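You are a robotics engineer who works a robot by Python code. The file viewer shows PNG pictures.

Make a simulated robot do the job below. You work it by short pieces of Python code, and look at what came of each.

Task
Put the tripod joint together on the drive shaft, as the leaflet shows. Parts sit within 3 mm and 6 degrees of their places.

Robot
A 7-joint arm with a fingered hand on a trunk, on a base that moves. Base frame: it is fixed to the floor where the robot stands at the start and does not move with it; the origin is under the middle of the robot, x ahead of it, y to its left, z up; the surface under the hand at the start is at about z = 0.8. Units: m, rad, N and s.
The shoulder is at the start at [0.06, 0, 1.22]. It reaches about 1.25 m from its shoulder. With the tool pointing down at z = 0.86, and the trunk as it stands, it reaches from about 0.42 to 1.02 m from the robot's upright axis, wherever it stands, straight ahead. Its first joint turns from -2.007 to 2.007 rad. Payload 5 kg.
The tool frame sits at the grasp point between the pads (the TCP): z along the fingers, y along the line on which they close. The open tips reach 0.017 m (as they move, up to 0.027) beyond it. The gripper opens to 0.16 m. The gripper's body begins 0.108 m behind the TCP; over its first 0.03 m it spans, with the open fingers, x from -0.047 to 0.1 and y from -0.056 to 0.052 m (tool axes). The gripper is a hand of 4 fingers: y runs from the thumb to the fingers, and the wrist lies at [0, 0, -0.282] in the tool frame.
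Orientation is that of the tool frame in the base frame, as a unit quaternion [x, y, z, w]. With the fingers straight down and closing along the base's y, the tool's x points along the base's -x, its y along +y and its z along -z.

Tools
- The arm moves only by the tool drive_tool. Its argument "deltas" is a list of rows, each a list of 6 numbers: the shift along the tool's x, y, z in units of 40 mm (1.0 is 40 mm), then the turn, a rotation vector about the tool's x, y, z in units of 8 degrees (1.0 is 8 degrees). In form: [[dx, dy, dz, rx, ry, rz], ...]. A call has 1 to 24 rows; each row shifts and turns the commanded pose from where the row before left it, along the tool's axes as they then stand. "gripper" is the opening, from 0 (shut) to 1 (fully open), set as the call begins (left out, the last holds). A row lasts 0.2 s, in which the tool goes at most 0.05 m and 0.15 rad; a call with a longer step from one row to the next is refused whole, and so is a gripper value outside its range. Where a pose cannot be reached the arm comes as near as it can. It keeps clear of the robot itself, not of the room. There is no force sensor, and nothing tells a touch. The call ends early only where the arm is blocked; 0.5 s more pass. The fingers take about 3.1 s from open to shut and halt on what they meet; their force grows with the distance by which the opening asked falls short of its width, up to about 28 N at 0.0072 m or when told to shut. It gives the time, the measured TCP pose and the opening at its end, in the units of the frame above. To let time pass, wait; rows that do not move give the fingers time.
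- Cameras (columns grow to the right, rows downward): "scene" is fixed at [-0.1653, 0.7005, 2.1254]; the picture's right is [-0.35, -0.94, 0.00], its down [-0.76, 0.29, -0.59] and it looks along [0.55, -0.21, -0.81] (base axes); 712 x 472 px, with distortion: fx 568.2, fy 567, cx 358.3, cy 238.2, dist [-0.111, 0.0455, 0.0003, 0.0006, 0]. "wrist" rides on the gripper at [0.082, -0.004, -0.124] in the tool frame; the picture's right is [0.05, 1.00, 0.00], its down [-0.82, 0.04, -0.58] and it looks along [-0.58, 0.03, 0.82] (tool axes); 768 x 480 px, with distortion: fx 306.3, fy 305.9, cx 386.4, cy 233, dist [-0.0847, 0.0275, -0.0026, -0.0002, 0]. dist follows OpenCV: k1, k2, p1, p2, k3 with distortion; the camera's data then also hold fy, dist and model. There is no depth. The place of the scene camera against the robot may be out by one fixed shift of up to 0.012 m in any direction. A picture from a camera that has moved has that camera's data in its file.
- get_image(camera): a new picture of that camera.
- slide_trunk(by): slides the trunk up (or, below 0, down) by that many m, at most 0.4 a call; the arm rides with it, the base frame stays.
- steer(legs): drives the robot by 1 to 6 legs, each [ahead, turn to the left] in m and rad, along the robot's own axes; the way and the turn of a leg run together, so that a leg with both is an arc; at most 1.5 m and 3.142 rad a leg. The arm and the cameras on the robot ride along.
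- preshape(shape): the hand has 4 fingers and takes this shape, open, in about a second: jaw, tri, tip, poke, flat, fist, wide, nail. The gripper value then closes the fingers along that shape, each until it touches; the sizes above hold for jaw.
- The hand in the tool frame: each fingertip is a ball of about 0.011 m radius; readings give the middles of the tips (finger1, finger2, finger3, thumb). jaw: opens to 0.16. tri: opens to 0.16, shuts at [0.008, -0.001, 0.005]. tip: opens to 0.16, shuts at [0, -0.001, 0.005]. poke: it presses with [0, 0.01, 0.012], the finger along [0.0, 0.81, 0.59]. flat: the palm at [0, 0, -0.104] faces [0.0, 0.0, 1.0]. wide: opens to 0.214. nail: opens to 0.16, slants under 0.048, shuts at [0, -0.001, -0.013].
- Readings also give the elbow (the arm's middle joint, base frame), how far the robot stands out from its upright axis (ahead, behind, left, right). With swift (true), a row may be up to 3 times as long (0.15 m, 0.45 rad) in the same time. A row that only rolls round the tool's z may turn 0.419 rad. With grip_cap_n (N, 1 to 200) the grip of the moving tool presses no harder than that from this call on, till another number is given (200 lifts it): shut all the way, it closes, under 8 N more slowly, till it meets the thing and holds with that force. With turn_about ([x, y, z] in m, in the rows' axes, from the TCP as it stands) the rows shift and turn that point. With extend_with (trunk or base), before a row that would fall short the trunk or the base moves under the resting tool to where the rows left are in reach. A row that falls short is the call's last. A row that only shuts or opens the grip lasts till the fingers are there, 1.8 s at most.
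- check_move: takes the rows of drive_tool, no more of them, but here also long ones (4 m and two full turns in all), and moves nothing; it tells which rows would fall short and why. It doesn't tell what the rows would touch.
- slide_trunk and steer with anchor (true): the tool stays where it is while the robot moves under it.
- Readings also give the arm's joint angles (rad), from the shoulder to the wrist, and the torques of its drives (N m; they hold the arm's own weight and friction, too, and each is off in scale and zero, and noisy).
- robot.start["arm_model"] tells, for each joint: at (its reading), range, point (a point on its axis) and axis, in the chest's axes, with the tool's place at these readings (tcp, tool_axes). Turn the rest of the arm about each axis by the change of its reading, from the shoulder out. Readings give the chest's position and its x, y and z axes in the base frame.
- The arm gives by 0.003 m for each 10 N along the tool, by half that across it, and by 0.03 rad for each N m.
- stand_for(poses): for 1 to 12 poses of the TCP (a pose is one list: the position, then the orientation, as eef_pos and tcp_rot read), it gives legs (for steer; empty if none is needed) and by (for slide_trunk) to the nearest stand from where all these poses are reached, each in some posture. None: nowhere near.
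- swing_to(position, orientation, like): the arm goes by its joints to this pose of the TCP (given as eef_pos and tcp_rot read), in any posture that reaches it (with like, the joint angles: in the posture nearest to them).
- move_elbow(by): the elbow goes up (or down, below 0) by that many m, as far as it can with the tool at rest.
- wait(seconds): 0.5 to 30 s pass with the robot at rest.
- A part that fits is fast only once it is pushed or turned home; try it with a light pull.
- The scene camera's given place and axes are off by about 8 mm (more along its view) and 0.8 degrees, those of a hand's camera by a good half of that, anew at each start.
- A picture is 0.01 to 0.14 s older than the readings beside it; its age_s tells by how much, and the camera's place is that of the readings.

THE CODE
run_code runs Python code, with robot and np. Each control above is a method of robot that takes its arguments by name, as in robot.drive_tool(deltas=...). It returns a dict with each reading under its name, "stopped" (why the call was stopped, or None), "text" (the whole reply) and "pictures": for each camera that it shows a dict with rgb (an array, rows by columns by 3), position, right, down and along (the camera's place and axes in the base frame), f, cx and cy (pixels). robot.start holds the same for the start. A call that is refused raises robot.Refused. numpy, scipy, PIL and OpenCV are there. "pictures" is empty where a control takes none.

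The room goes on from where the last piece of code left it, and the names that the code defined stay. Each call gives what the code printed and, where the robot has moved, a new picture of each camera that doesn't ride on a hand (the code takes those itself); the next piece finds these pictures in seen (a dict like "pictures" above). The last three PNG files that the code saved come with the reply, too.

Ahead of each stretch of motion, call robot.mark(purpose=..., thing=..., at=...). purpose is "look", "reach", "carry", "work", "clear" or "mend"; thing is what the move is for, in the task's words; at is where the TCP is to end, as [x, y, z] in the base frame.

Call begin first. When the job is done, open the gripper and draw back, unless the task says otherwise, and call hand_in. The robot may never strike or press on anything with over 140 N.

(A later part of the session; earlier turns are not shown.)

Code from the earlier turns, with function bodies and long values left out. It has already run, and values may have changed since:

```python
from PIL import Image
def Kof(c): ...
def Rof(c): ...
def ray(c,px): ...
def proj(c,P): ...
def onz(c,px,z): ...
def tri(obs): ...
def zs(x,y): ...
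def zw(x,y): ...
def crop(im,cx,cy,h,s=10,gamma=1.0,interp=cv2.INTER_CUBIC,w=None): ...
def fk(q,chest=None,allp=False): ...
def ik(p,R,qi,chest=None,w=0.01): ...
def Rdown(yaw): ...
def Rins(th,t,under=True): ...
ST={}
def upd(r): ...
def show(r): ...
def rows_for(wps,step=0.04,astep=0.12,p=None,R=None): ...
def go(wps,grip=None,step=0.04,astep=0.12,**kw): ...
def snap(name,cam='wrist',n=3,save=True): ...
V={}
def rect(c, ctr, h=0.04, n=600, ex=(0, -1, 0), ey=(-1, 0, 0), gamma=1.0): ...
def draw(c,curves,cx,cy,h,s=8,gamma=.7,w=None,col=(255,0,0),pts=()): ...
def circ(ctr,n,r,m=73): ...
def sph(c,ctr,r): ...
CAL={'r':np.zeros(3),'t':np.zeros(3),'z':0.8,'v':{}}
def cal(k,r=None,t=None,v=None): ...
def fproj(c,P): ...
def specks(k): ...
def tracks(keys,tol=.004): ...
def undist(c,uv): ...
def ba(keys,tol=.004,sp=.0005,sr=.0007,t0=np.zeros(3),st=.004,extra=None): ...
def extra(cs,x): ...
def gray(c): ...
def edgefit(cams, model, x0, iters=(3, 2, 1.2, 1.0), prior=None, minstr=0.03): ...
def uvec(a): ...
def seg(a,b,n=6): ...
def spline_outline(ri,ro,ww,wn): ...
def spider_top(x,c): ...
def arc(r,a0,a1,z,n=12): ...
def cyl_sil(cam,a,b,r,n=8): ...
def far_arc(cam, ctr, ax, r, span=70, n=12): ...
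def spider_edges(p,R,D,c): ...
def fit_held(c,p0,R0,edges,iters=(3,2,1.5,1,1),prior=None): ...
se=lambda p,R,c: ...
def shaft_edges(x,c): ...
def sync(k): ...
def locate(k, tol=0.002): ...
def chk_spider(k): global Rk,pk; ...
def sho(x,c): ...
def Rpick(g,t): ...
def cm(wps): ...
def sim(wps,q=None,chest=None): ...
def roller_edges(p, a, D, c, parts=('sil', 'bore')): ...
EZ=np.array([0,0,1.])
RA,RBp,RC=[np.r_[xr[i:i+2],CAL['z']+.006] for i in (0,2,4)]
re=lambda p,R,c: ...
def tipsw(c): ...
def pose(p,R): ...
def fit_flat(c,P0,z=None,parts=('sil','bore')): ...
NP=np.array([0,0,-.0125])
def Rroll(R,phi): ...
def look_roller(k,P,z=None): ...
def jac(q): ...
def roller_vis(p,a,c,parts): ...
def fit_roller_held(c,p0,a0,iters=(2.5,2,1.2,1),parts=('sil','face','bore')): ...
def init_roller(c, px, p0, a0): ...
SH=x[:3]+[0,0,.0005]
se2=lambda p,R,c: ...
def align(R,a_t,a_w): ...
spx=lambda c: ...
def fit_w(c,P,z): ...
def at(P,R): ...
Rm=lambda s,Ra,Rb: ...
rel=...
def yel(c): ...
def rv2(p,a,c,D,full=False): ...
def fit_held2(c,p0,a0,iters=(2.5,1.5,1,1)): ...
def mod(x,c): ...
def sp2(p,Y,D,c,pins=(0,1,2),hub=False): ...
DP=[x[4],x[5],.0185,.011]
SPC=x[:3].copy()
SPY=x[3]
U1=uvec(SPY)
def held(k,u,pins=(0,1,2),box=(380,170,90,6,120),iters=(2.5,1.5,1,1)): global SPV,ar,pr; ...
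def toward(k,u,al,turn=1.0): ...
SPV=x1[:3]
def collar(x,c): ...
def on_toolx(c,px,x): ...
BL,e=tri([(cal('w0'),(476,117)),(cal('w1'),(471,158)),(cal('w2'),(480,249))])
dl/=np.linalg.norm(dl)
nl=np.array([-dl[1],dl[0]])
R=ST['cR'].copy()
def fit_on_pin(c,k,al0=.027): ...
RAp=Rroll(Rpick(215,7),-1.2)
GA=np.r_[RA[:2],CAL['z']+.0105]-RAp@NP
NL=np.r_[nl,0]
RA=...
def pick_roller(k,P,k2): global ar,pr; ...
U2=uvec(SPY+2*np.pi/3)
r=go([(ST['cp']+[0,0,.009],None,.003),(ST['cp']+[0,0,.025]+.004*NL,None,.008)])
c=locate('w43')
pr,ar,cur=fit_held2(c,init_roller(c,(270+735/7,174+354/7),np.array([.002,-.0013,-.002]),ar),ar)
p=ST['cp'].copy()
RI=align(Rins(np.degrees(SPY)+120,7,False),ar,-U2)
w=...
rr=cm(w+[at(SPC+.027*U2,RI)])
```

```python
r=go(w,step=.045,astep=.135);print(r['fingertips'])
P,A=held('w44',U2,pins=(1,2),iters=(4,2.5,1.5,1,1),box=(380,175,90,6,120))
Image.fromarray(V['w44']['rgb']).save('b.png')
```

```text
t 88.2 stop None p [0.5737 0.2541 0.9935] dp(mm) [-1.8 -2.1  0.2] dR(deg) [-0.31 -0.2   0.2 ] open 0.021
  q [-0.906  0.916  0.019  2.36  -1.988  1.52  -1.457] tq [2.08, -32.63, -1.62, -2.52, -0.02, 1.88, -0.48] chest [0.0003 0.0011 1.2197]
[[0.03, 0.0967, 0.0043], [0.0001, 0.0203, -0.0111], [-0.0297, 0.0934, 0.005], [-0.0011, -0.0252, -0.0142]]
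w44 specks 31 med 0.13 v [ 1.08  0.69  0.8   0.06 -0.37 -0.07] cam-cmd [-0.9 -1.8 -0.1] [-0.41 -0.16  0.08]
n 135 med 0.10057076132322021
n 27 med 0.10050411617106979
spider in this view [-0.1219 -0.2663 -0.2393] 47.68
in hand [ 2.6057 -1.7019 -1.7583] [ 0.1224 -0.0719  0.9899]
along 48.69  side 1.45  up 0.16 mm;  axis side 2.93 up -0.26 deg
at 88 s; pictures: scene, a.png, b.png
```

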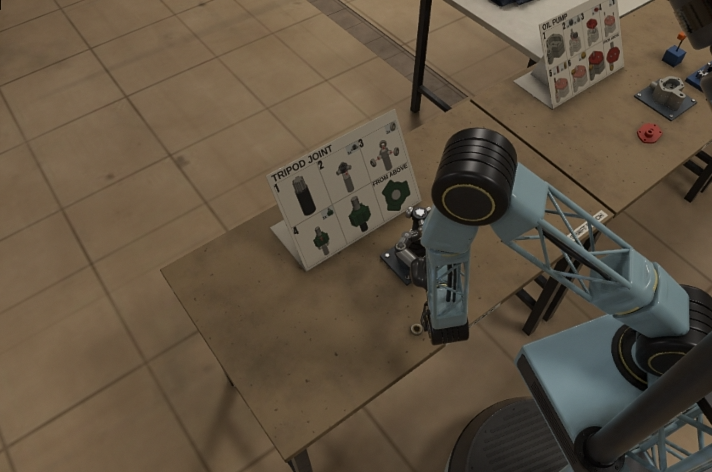

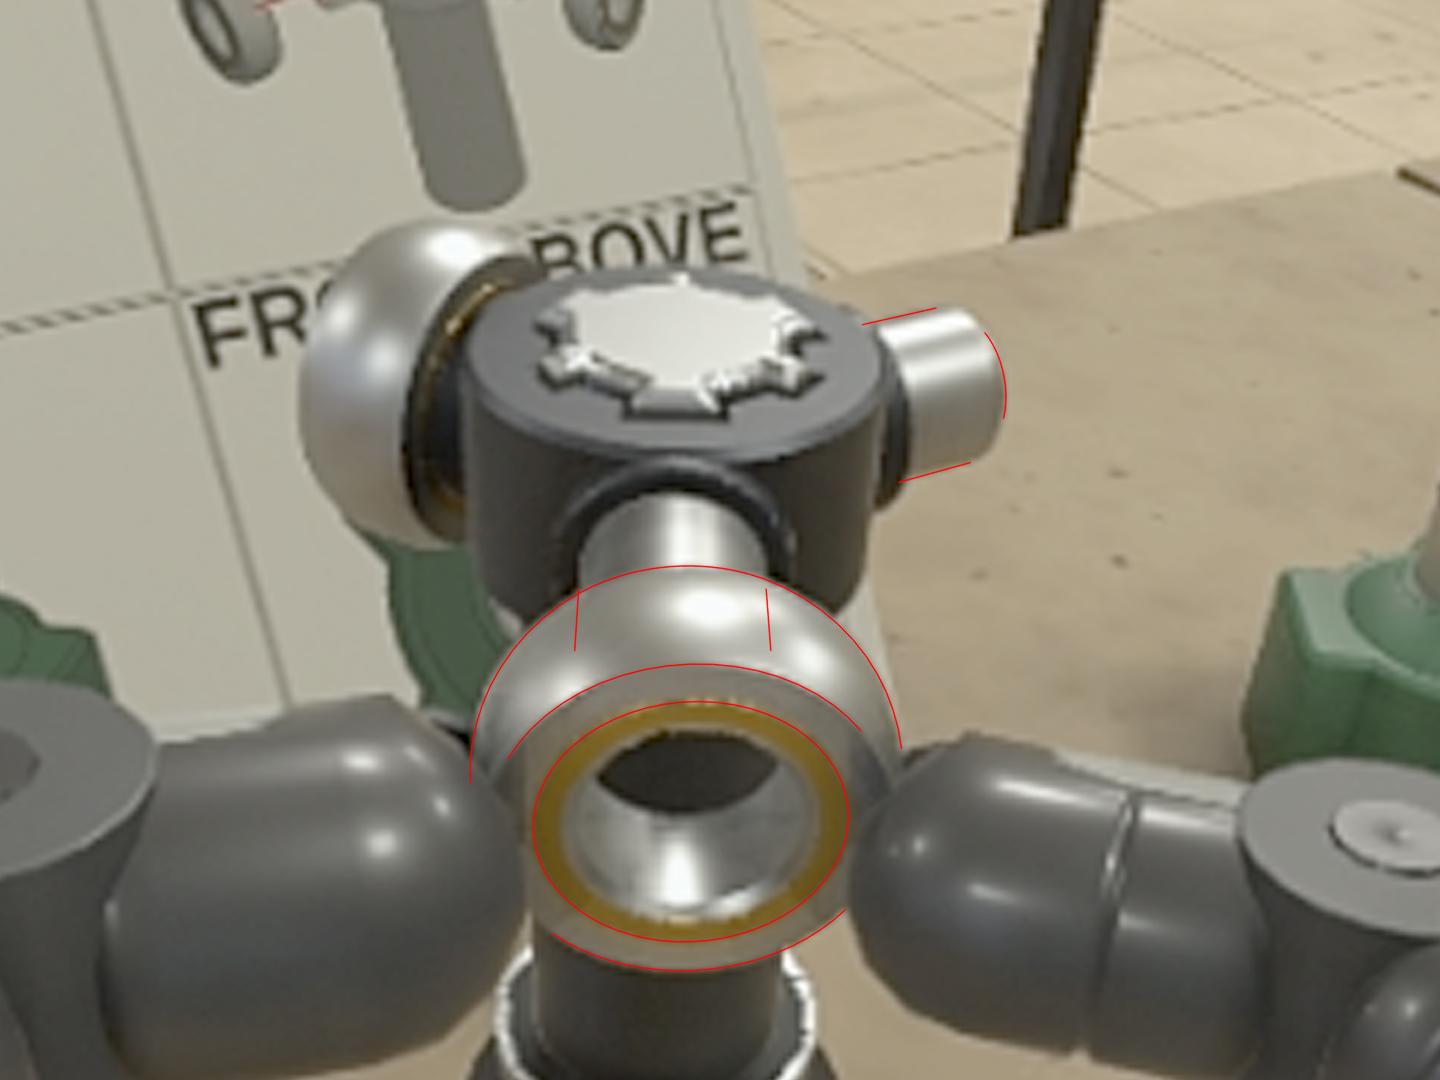

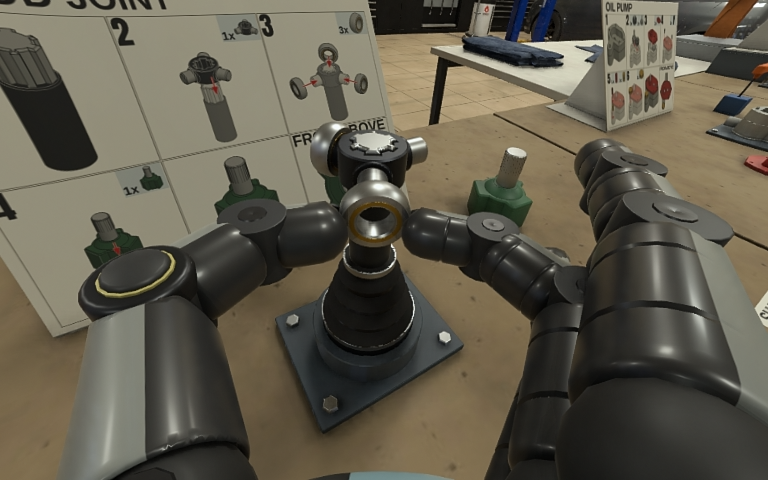

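```python
def sp3(p,Y,c,k,pins):
    cam=c['position'];E=sp2(p,Y,DP,c,pins);u=uvec(Y+k*2*np.pi/3);q=p+u*.0212;d=cam-q;m=d-u*(d@u);m/=np.linalg.norm(m);e=np.cross(u,m)
    E.append((np.array([q+.008*(np.cos(t)*m+np.sin(t)*e) for t in np.radians(np.linspace(-50,50,14))]),0))
    d=cam-p;a=np.degrees(np.arctan2(d[1],d[0]));E.append((p+arc(HUBR,a+150,a+210,.011,14),0));E.append((p+arc(HUBR,a-60,a+60,.011,24),0));return E
HUBR=.0183
for k in ['w36','w37','w44']:
    c=cal(k)
    def m(x,c):
        d=c['position']-SPC;a=np.degrees(np.arctan2(d[1],d[0]));return [(SPC+arc(x[0],a+150,a+210,x[1],14),0),(SPC+arc(x[0],a-60,a+60,x[1],24),0)]
    print(k,edgefit([c],m,[.0183,.011],iters=(1.2,1,1))*1e3)
w=toward('w44',U2,.0428)
r=go([w+(.003,)])
P,A=held('w45',U2,pins=(2,),box=(380,180,70,7,100))
```

```text
n 38 med 0.09649396852411182
w36 [18.5972 11.0757]
n 38 med 0.09275128867306347
w37 [18.6242 11.0836]
n 35 med 0.19638503182564992
w44 [18.5642 10.8957]
t 89.1 stop None p [0.5794 0.256  0.9941] dp(mm) [-1.1  1.5  1. ] dR(deg) [0.16 0.11 0.01] open 0.021
  q [-0.899  0.909  0.028  2.325 -1.937  1.497 -1.496] tq [2.76, -32.88, -1.84, -3.38, -0.18, 1.89, -0.42] chest [0.0002 0.0009 1.2197]
w45 specks 29 med 0.1 v [ 0.25  1.92  0.56  1.16  0.39 -0.2 ] cam-cmd [-0.1  0.8  0.5] [0.08 0.23 0.13]
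n 135 med 0.09941710914314632
n 22 med 0.09156768651009363
spider in this view [-0.0625  0.2012 -0.256 ] 47.15
in hand [ 2.6404 -1.7109 -1.7852] [ 0.1241 -0.0728  0.9896]
along 43.06  side -0.33  up 0.61 mm;  axis side 0.18 up 0.14 deg
at 89 s; pictures: scene, a.png
```

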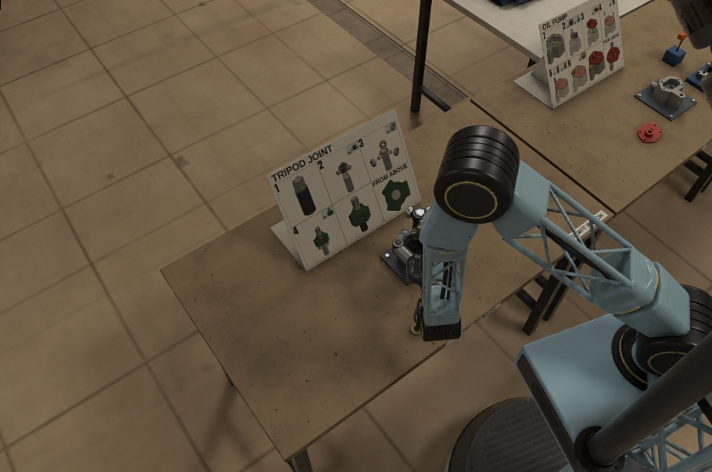

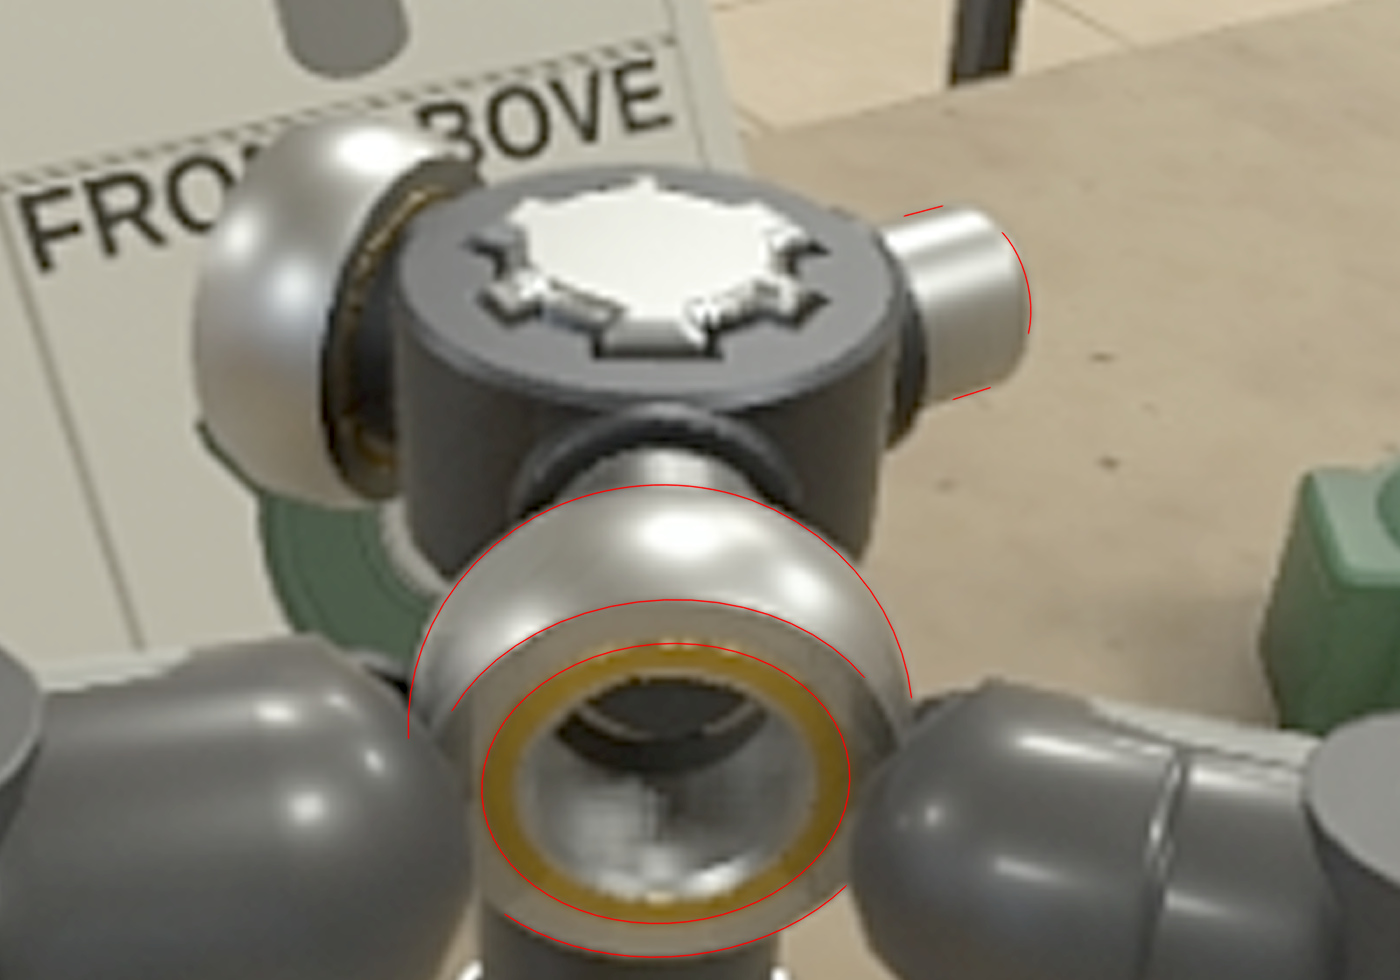

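```python
robot.mark(purpose='work',thing='roller',at=(SPC+.027*U2).tolist())
SPV=(SPV+SPC)/2
p,R=toward('w45',U2,.041,turn=0)
r=go([(p,R,.003),(p-.012*U2,None,.004),(p-.0163*U2,None,.0022)]);print(r['fingertips'])
P,A=held('w46',U2,pins=(2,),box=(380,190,70,7,100))
```

```text
t 90.5 stop None p [0.5968 0.2516 0.993 ] dp(mm) [-1.5  0.8 -0.1] dR(deg) [0.12 0.04 0.04] open 0.0213
  q [-0.881  0.909  0.007  2.311 -1.969  1.478 -1.504] tq [3.77, -32.65, -3.94, -5.14, -0.26, 2.11, -0.43] chest [-0.0001  0.0011  1.2197]
[[0.03, 0.0967, 0.0043], [0.0, 0.0198, -0.0121], [-0.0297, 0.0934, 0.005], [-0.0011, -0.0252, -0.0142]]
w46 specks 30 med 0.11 v [ 0.97  0.88  0.62 -0.17 -0.75 -0.11] cam-cmd [-1.6  0.2  0. ] [0.02 0.01 0.06]
n 131 med 0.11135630916774929
n 22 med 0.08382497992879105
spider in this view [-0.066  -0.0847 -0.1035] 47.13
in hand [ 2.9019 -1.5791 -2.3135] [ 0.1357 -0.0701  0.9883]
along 26.82  side 0.06  up 0.31 mm;  axis side 0.09 up -0.51 deg
at 91 s; pictures: scene, a.png
```

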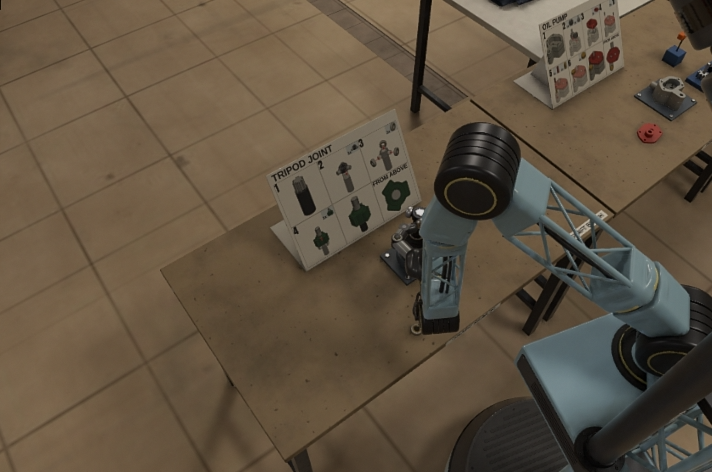

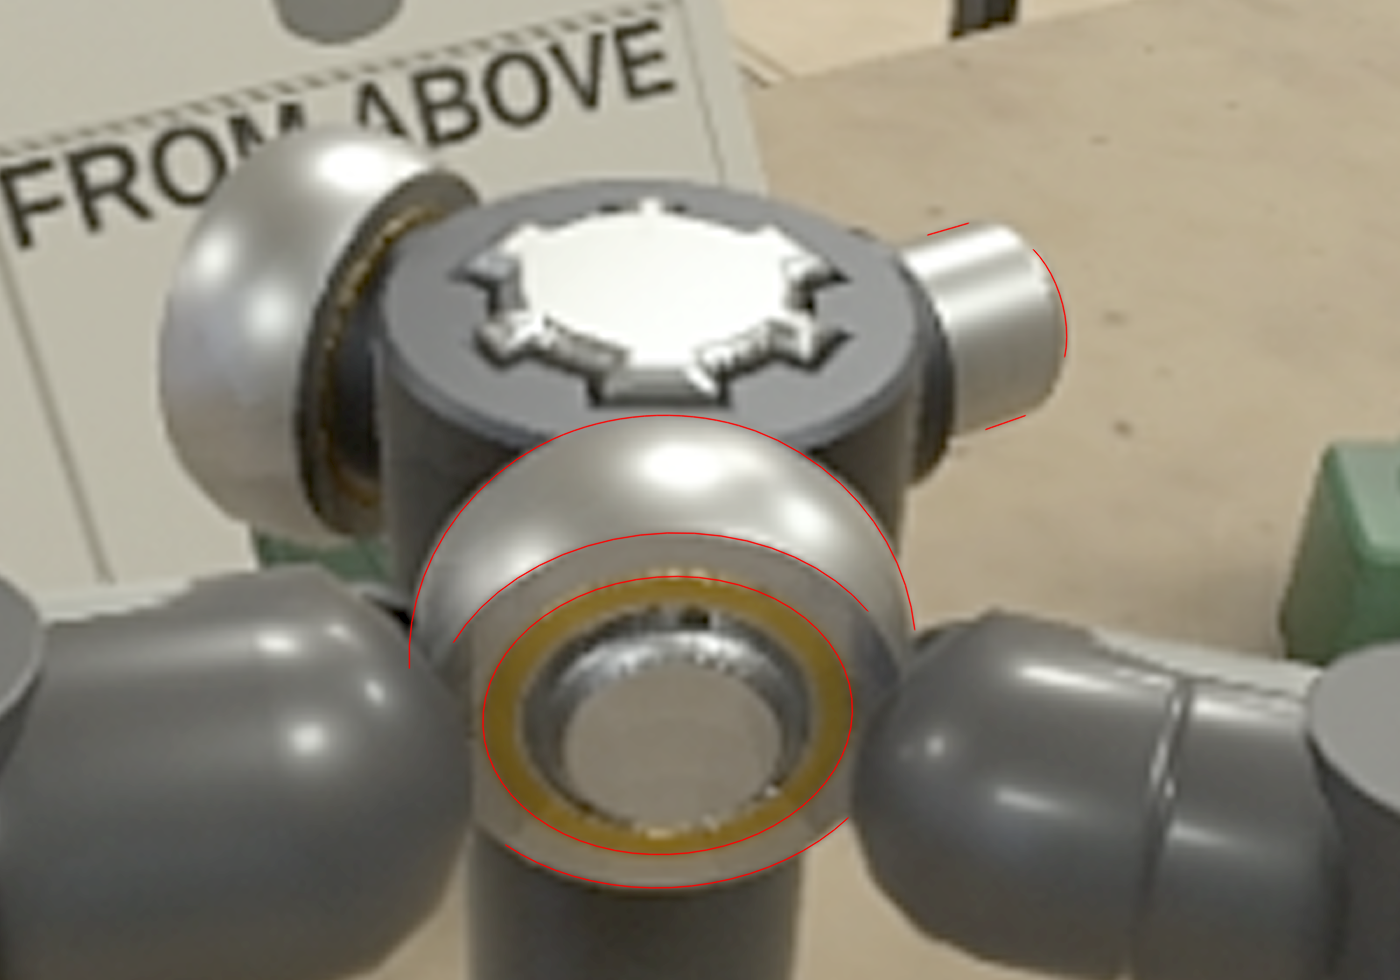

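```python
HP=np.array([[0,0,0,.016],[0,.034,-.012,.012],[0,-.034,-.013,.014],[0,.06,-.02,.015],[0,-.058,-.02,.016],[0,-.072,-.06,.02],[0,.065,-.06,.018],[.03,.124,-.015,.012],[-.03,.124,-.015,.012],[.03,.095,.005,.012],[-.03,.095,.005,.012],[.03,.09,-.06,.016],[-.03,.09,-.06,.016],[0,0,-.135,.068],[.082,-.004,-.124,.03],[0,0,-.2,.05],[0,0,-.282,.06]])
HC=np.array([.767,.008])
def clearance(wps,skip=0):
    p,R=ST['cp'].copy(),ST['cR'].copy();out=[]
    for wp in wps:
        p1=np.array(wp[0],float);R1=R if wp[1] is None else wp[1];m=np.full(4,9.)
        for s in np.linspace(0,1,12):
            Q=p+(p1-p)*s+HP[:,:3]@Rm(s,R,R1).T;rr=HP[:,3]
            dc=lambda c,r,top:np.hypot(np.clip(np.linalg.norm(Q[:,:2]-c,axis=1)-r,0,None),np.clip(Q[:,2]-top,0,None))-rr
            n=(Q[:,:2]-BL[:2])@dl;sd=-(Q[:,:2]-BL[:2])@nl;tt=np.clip((n*.15+(Q[:,2]-.8)*.266)/(.15**2+.266**2),0,1)
            dleaf=np.sqrt((n-tt*.15)**2+(Q[:,2]-.8-tt*.266)**2+(sd-np.clip(sd,0,.44))**2)-rr
            m=np.minimum(m,[np.minimum(dc(SH[:2],.036,1.012),dc(SH[:2],.058,.9)).min(),dc(HC,.045,.912).min(),dleaf.min(),(Q[:,2]-.8-rr).min()])
        out.append((m*1e3).round().astype(int).tolist());p,R=p1,R1
    print('clearance mm [shaft, housing, leaflet, table]',out)
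sync('w46');p=ST['cp'].copy();R=ST['cR'].copy()
robot.mark(purpose='clear',thing='roller',at=(p+.04*U2).tolist())
r=go([(p+.001*U2,None)]*4,grip=.042/.16);print(r['fingertips'])
r=go([(p+.012*U2+[0,0,.002],None,.008),(p+.04*U2+[0,0,.012],None,.025)])
snap('w47',save=False);c=locate('w47');cur=fit_on_pin(c,1)
Image.fromarray(draw(c,cur,*fproj(c,SPC+.01*U2)[0][0].round(),55,7,.6,w=80)).save('b.png')
sync('w47')
RCp=Rroll(Rpick(230,7),-1.2);GC=np.r_[RC[:2],CAL['z']+.0105]-RCp@NP
w=[([.49,.33,.97],Rins(135,40,False)),([.425,.335,.88],Rm(.85,Rins(135,40,False),RCp)),(GC+[0,0,.02],RCp,.025)]
clearance(w);sim(w+[(GC,None)]);rr=cm(w+[(GC,None)])
```

```text
t 91.9 stop None p [0.5981 0.2511 0.9928] dp(mm) [ 2.4 -0.2 -0.3] dR(deg) [ 0.09  0.04 -0.02] open 0.0457
  q [-0.881  0.913  0.007  2.309 -1.97   1.478 -1.503] tq [2.39, -32.62, -1.89, -3.4, -0.14, 1.81, -0.47] chest [0.0003 0.0011 1.2197]
[[0.0298, 0.1155, -0.0069], [-0.0002, 0.0319, -0.0114], [-0.0304, 0.1143, -0.0068], [-0.0002, -0.0343, -0.0136]]
t 93.4 stop None p [0.5601 0.2589 1.0048] dp(mm) [ 2.4 -1.  -0.3] dR(deg) [ 0.07  0.04 -0.34] open 0.0405
  q [-0.92   0.883  0.058  2.354 -1.89   1.515 -1.499] tq [2.0, -31.14, -1.06, -2.98, -0.1, 1.83, -0.44] chest [0.0002 0.001  1.2198]
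w47 specks 49 med 0.09 v [ 0.57  0.51  0.72  0.82 -0.47 -0.8 ] cam-cmd [ 1.6 -0.8 -0.4] [-0.08  0.09 -0.43]
n 131 med 0.10435755945696153
along 26.53  side -0.04  up -0.44 mm;  axis side -0.00 up -0.56 deg
clearance mm [shaft, housing, leaflet, table] [[12, 235, 243, 132], [81, 346, 247, 55], [76, 342, 267, 0]]
[-0.75  0.75  0.36  2.08 -1.23  1.2  -1.87] 0.0
[-0.5   0.66  0.33  2.25 -0.88  0.36 -1.05] 0.0
[-0.75  0.75 -0.02  2.32 -0.81 -0.07 -0.9 ] 0.001
[-0.79  0.8  -0.06  2.31 -0.79 -0.12 -0.91] 0.0
9 every row is in reach
fingertips at the last pose, as now bent (base frame): [[0.295, 0.387, 0.812], [0.386, 0.351, 0.81], [0.333, 0.434, 0.82], [0.436, 0.309, 0.812]]
at 93 s; pictures: scene, b.png
```

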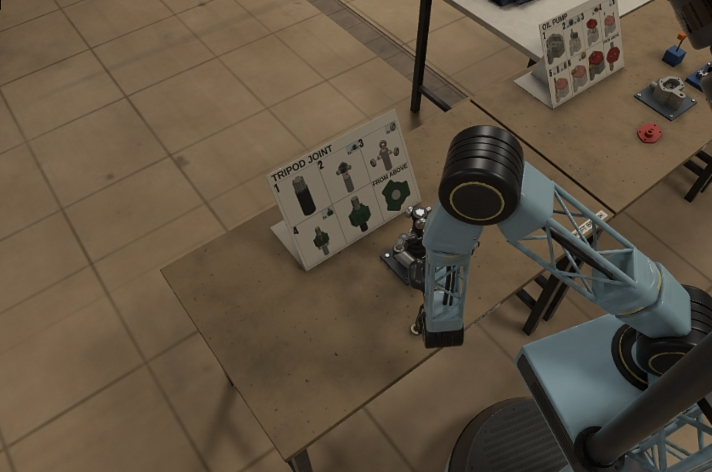

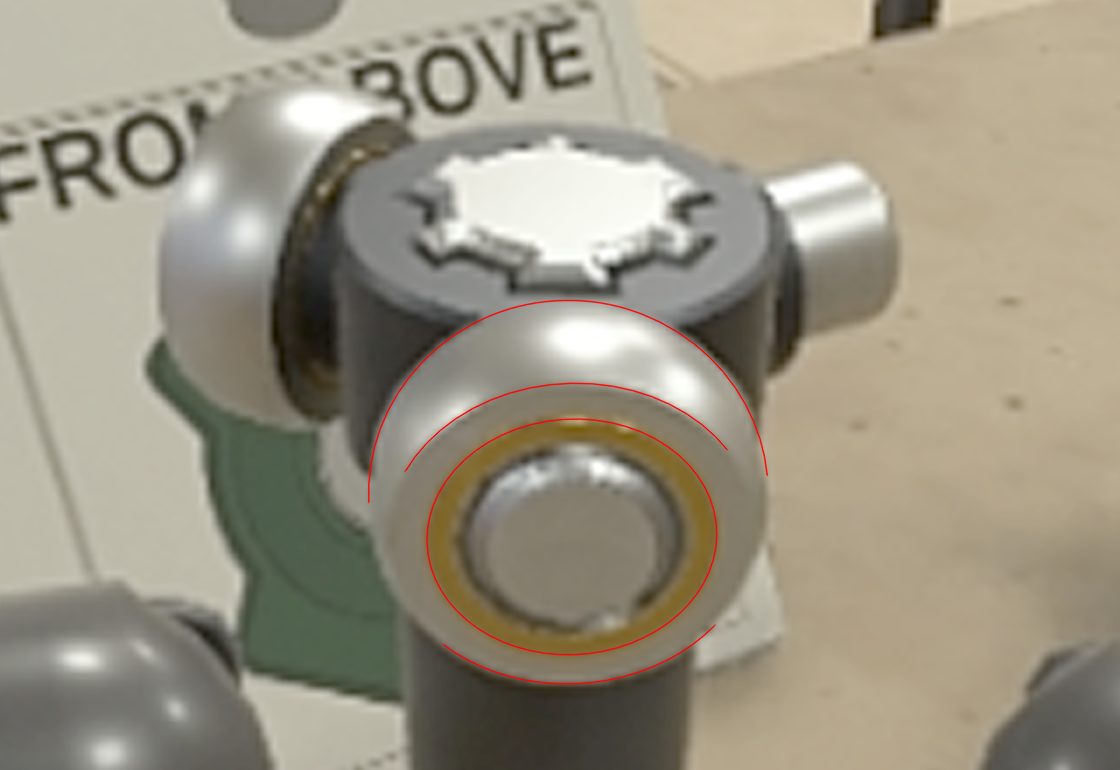

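```python
RCp=Rroll(Rpick(192,6),-1.2);GC=np.r_[RC[:2],CAL['z']+.0105]-RCp@NP
Rmid=Rm(.4,ST['cR'],RCp)
w=[([.49,.325,.98],Rmid),([.42,.333,.875],Rm(.93,ST['cR'],RCp)),(GC+[0,0,.021],RCp,.02)]
clearance(w);sim(w+[(GC,None)]);rr=cm(w+[(GC,None)]);print(len(rows_for(w,.045,.14)[0]))
robot.mark(purpose='reach',thing='roller',at=GC.tolist())
if 'every row is in reach' in rr['text']:
    r=go(w,step=.045,astep=.14);RC,d=look_roller('w48',RC)
```

```text
clearance mm [shaft, housing, leaflet, table] [[12, 235, 243, 89], [86, 352, 268, 46], [113, 357, 270, 1]]
[-0.82  0.8   0.31  2.01 -1.16  1.35 -1.15] 0.0
[-0.6   0.66  0.25  2.25 -0.9   0.36 -0.26] 0.001
[-0.85  0.75 -0.09  2.31 -0.88 -0.03 -0.11] 0.002
[-0.91  0.81 -0.14  2.3  -0.86 -0.08 -0.11] 0.0
9 every row is in reach
fingertips at the last pose, as now bent (base frame): [[0.355, 0.446, 0.813], [0.404, 0.362, 0.81], [0.413, 0.459, 0.82], [0.417, 0.298, 0.811]]
22
t 98.5 stop None p [0.4098 0.334  0.82  ] dp(mm) [-1.5  4.2  0.7] dR(deg) [ 0.02 -0.12  0.12] open 0.0405
  q [-0.89   0.754 -0.115  2.307 -1.1   -0.042  0.129] tq [3.1, -31.16, -2.44, -5.59, -0.2, -0.33, -0.39] chest [-0.0004  0.0014  1.2209]
w48 specks 42 med 0.09 v [-0.31  1.21 -0.73  0.74  1.44 -0.63] cam-cmd [-1.8  3.8  1.3] [-0.02 -0.11  0.16]
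n 61 med 0.11746891174356394
roller [0.4099 0.3294 0.8062] tips [[0.3522, 0.448, 0.8352], [0.4021, 0.3635, 0.8324], [0.4095, 0.4614, 0.8409], [0.4156, 0.2996, 0.8335]] 
mid-roller mm [-1.2691  3.0649 26.7454]
at 99 s; pictures: scene, a.png
```

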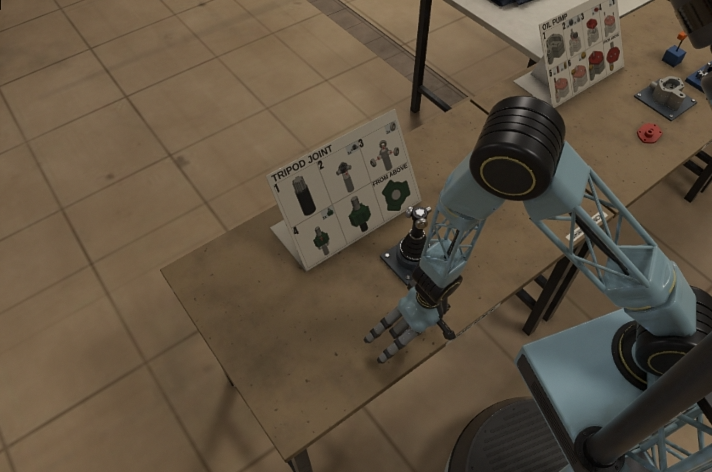

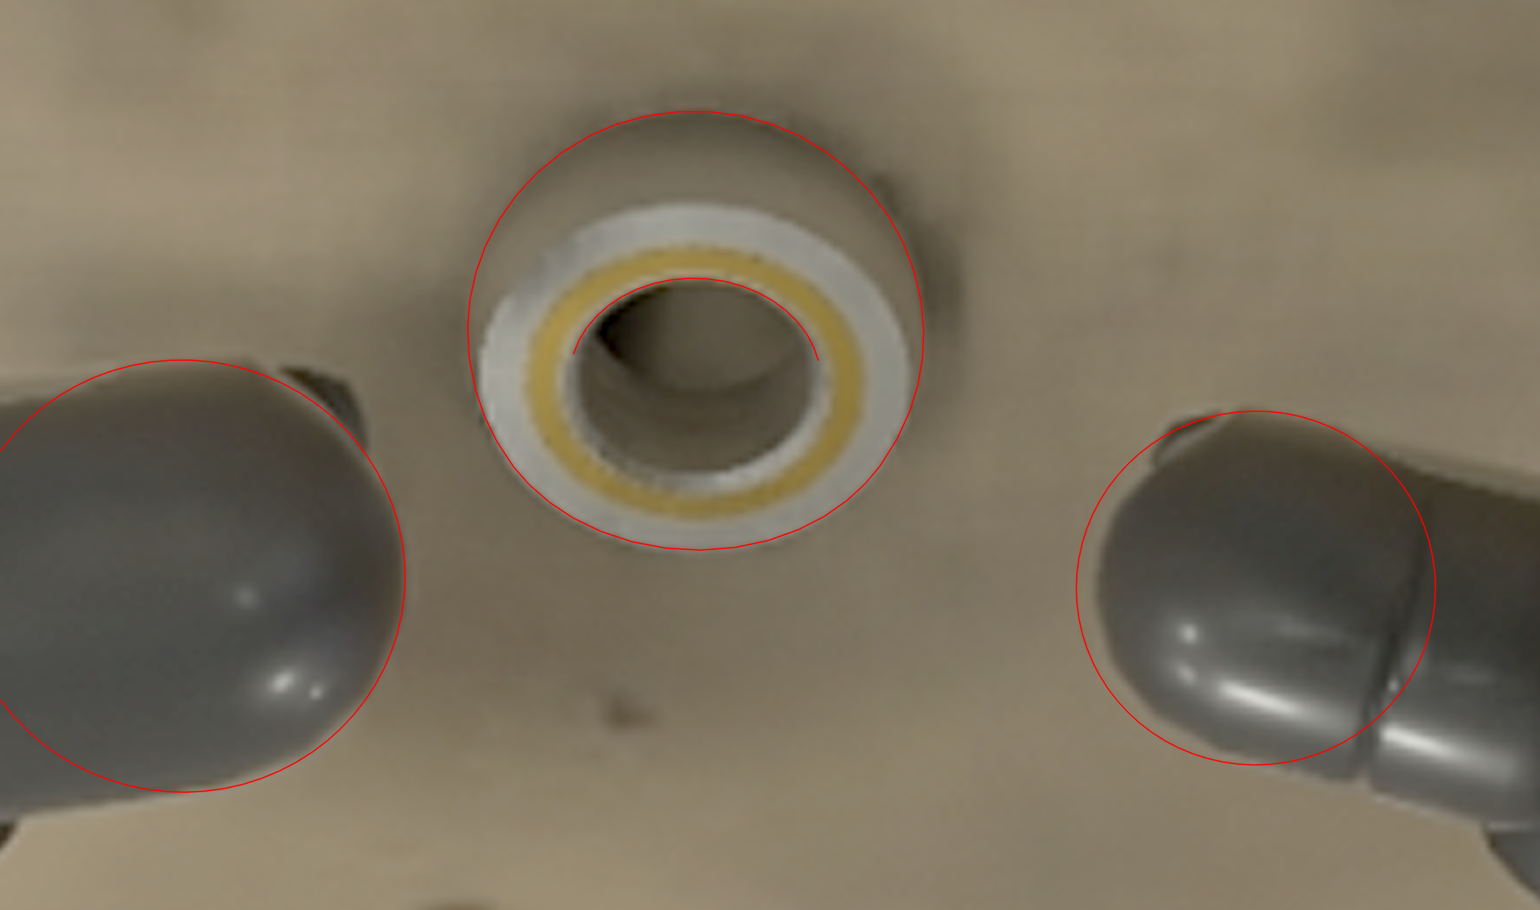

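```python
pick_roller('w48',RC,'w49')
U3=uvec(SPY+4*np.pi/3)
robot.mark(purpose='carry',thing='roller',at=(SPC+.027*U3).tolist())
r=go([(ST['cp']+[0,0,.009],None,.003),(ST['cp']+[0,0,.025],None,.008)]);print(r['fingertips'])
snap('w50',save=False)
Image.fromarray(np.vstack([crop(V[k]['rgb'],380,222,48,7,.6,w=110) for k in ['w49b','w50']])).save('a.png')
```

```text
t 100.0 stop None p [0.4117 0.3285 0.7998] dp(mm) [ 0.2 -2.   2.4] dR(deg) [ 0.05 -0.   -0.15] open 0.0416
  q [-0.967  0.815 -0.209  2.297 -1.056 -0.122  0.108] tq [2.78, -27.26, -2.86, -4.63, -0.21, -0.39, -0.38] chest [-0.0005  0.001   1.221 ]
[[0.0301, 0.1242, -0.0154], [-0.0003, 0.0306, -0.0122], [-0.029, 0.1252, -0.0148], [-0.0005, -0.0326, -0.0144]]
w49a specks 34 med 0.1 v [-0.46  0.84  0.14 -1.53  0.21  0.84] cam-cmd [ 0.  -1.5  1.5] [ 0.01 -0.03 -0.03]
n 139 med 0.09732076522974058
before closing [ 0.5909  0.8759 -7.4238] [ 0.1097 -0.0205  0.9938]
t 102.0 stop None p [0.4122 0.3291 0.7987] dp(mm) [ 0.7 -1.4  1.3] dR(deg) [ 0.72  0.18 -0.12] open 0.0259
  q [-0.967  0.815 -0.215  2.299 -1.054 -0.14   0.103] tq [2.82, -27.99, -3.68, -3.65, -0.26, 0.5, -0.42] chest [-0.0005  0.0009  1.221 ]
[[0.0301, 0.1171, -0.0089], [-0.0002, 0.0222, -0.012], [-0.0294, 0.1106, -0.0035], [-0.0002, -0.0266, -0.0156]]
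t 103.5 stop None p [0.4138 0.328  0.8205] dp(mm) [ 2.3 -2.5 -1.9] dR(deg) [ 0.18 -0.11 -0.15] open 0.022
  q [-0.892  0.757 -0.133  2.309 -1.096 -0.056  0.115] tq [3.18, -30.49, -1.86, -5.84, -0.34, -0.37, -0.34] chest [-0.0002  0.0011  1.2209]
[[0.0299, 0.1018, 0.0007], [-0.0005, 0.0211, -0.0106], [-0.0304, 0.0989, 0.0023], [0.0001, -0.0263, -0.0142]]
at 104 s; pictures: scene, a.png
```

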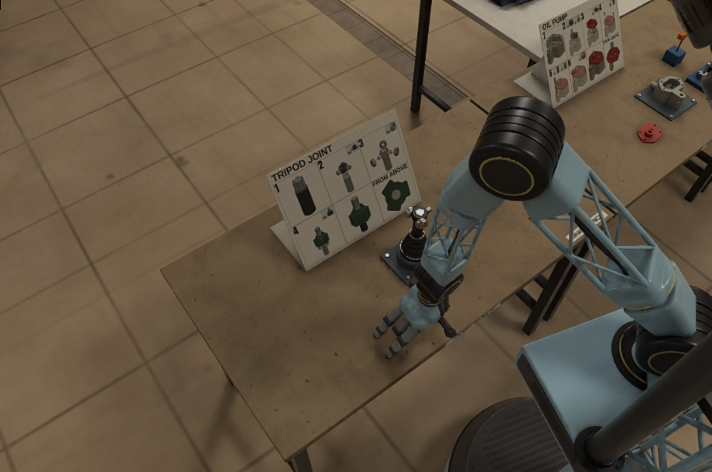

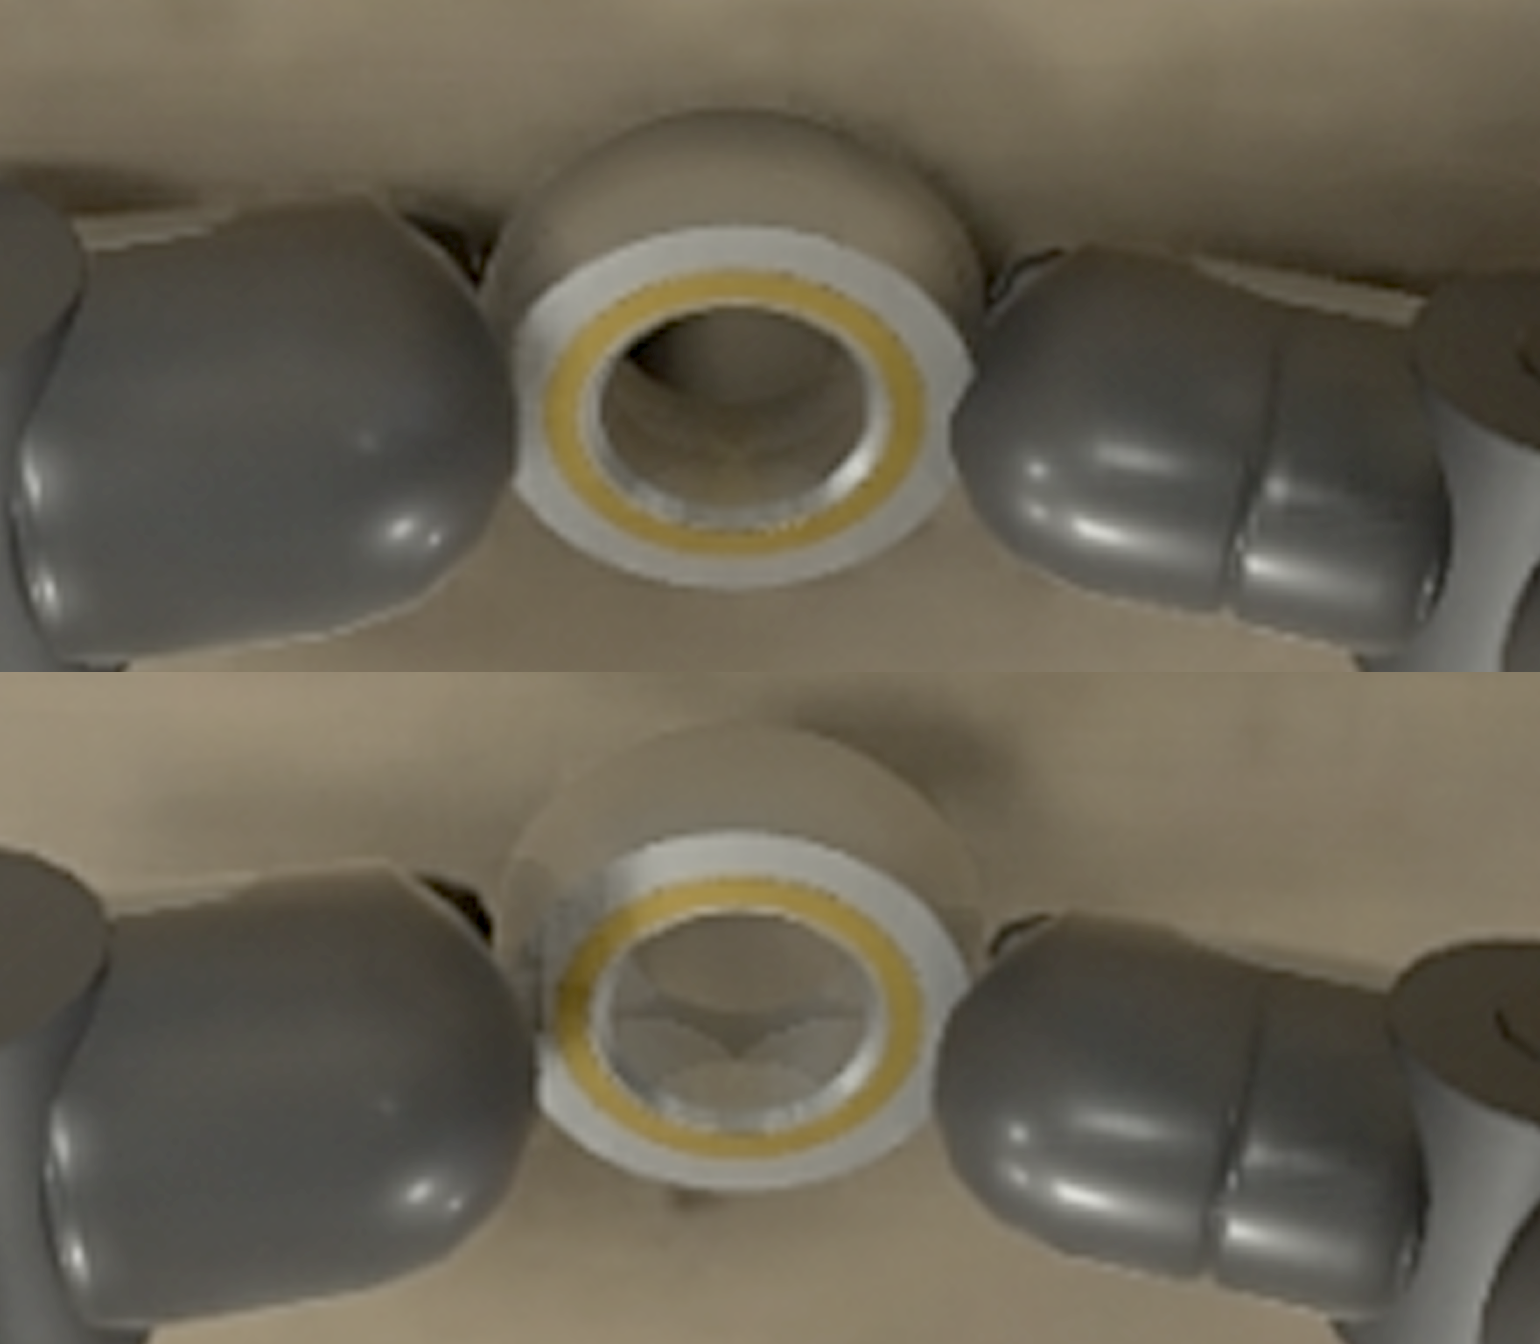

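```python
c=locate('w50');pr,ar,cur=fit_held2(c,init_roller(c,(270+738/7,174+345/7),np.array([.0012,-.0013,-.002]),ar),ar);print(pr*1e3,ar)
sync('w50');p=ST['cp'].copy();Ra=ST['cR'].copy()
RI=align(Rins(np.degrees(SPY)+240,7,False),ar,-U3)
w=[(p+[.005,-.01,.04],None,.022),([.46,.21,.97],Rm(.25,Ra,RI)),([.56,.10,1.03],Rm(.65,Ra,RI)),at(SPC+.10*U3+[-.01,0,.012],RI),at(SPC+.05*U3,RI)+(.02,)]
clearance(w);sim(w+[at(SPC+.027*U3,RI)]);rr=cm(w+[at(SPC+.027*U3,RI)])
print(len(rows_for(w,.045,.135)[0]))
```

```text
w50 specks 34 med 0.07 v [-0.16 -0.1   0.37 -0.72  0.4  -1.13] cam-cmd [ 2.5 -1.6 -2.5] [ 0.09 -0.15  0.02]
n 133 med 0.09437432828092131
[ 1.2022 -1.1583 -0.8212] [ 0.1123 -0.0095  0.9936]
clearance mm [shaft, housing, leaflet, table] [[116, 349, 268, 2], [67, 266, 271, 42], [0, 151, 214, 154], [45, 50, 95, 154], [-2, 49, 82, 142]]
[-0.69  0.66  0.07  2.34 -1.09  0.09  0.04] 0.001
[ 0.54  0.73  0.98  2.28 -0.49  0.58 -0.7 ] 0.002
[ 0.9   1.09  1.06  1.89 -0.07  1.13 -0.8 ] 0.0
[ 0.87  1.4   1.01  1.71  0.28  1.12 -0.58] 0.0
[ 0.81  1.42  1.02  1.73  0.3   1.04 -0.59] 0.0
[ 0.8   1.43  1.03  1.76  0.3   0.99 -0.6 ] 0.0
11 every row is in reach
fingertips at the last pose, as now bent (base frame): [[0.726, 0.254, 1.025], [0.653, 0.216, 0.996], [0.725, 0.248, 0.965], [0.608, 0.2, 0.997]]
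22
at 104 s; pictures: scene
```

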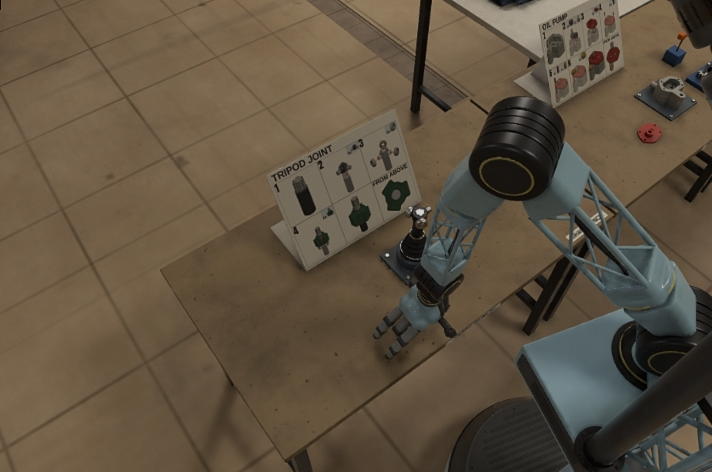

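```python
w=[(p+[.003,-.01,.04],None,.022),([.44,.18,.98],Rm(.25,Ra,RI)),([.555,.07,1.055],Rm(.65,Ra,RI)),at(SPC+.10*U3+[-.005,0,.015],RI),at(SPC+.05*U3,RI)+(.02,)]
clearance(w);rr=cm(w+[at(SPC+.027*U3,RI)]);print(len(rows_for(w,.047,.135)[0]))
if 'every row is in reach' in rr['text']:
    r=go(w,step=.047,astep=.135);print(r['fingertips'],r['elbow'])
    def held3(k,kpin,pins=(),box=(380,180,80,6,110),iters=(3,2,1.2,1)):
        global pr,ar,SPV
        u=uvec(SPY+kpin*2*np.pi/3)
        snap(k,save=False);c=locate(k);pr,ar,cur=fit_held2(c,pr,ar,iters);P=c['tp']+c['tR']@pr;A=c['tR']@ar
        x1=edgefit([c],lambda x,c:sp3(x[:3],x[3],c,kpin,pins),np.r_[SPC,SPY],iters=(1.5,1,1),prior=np.array([.0003,.0003,.0003,.01]));SPV=x1[:3]
        print('spider in this view',(x1[:3]-SPC)*1e3,round(np.degrees(x1[3]),2));print('in hand',pr*1e3,ar);rel(P-(SPV-SPC),A,u)
        Image.fromarray(draw(c,cur+[p for p,_ in sp3(x1[:3],x1[3],c,kpin,pins)],*box[:4],.6,w=box[4])).save('a.png');return P,A
    HUBR=.0186
    P,A=held3('w51',2);Image.fromarray(V['w51']['rgb']).save('b.png')
```

```text
clearance mm [shaft, housing, leaflet, table] [[116, 351, 268, 2], [85, 275, 273, 42], [32, 177, 237, 164], [46, 51, 92, 157], [-2, 49, 82, 142]]
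11 every row is in reach
fingertips at the last pose, as now bent (base frame): [[0.726, 0.254, 1.025], [0.653, 0.216, 0.997], [0.725, 0.247, 0.965], [0.609, 0.2, 0.997]]
22
t 109.6 stop None p [0.6366 0.1962 0.9962] dp(mm) [-0.6 -4.3  1.4] dR(deg) [ 0.19  0.03 -0.27] open 0.0219
  q [ 0.674  1.248  0.778  1.735  0.6    1.141 -0.84 ] tq [2.24, -37.99, 13.36, -5.57, 1.14, 1.31, -0.52] chest [-0.0009 -0.0013  1.2208]
[[0.0305, 0.0946, 0.0037], [-0.0001, 0.0202, -0.0122], [-0.0305, 0.095, 0.0051], [0.0001, -0.0263, -0.0142]] [0.4573, -0.276, 1.3477]
few specks 0
n 134 med 0.10332354109195149
n 21 med 0.19797701079992747
spider in this view [-0.0174 -0.3326 -0.6114] 47.04
in hand [ 1.2354 -1.3622 -0.6221] [ 0.1085 -0.0066  0.9941]
along 53.33  side -1.89  up 0.28 mm;  axis side -0.25 up 0.05 deg
at 110 s; pictures: scene, a.png, b.png
```

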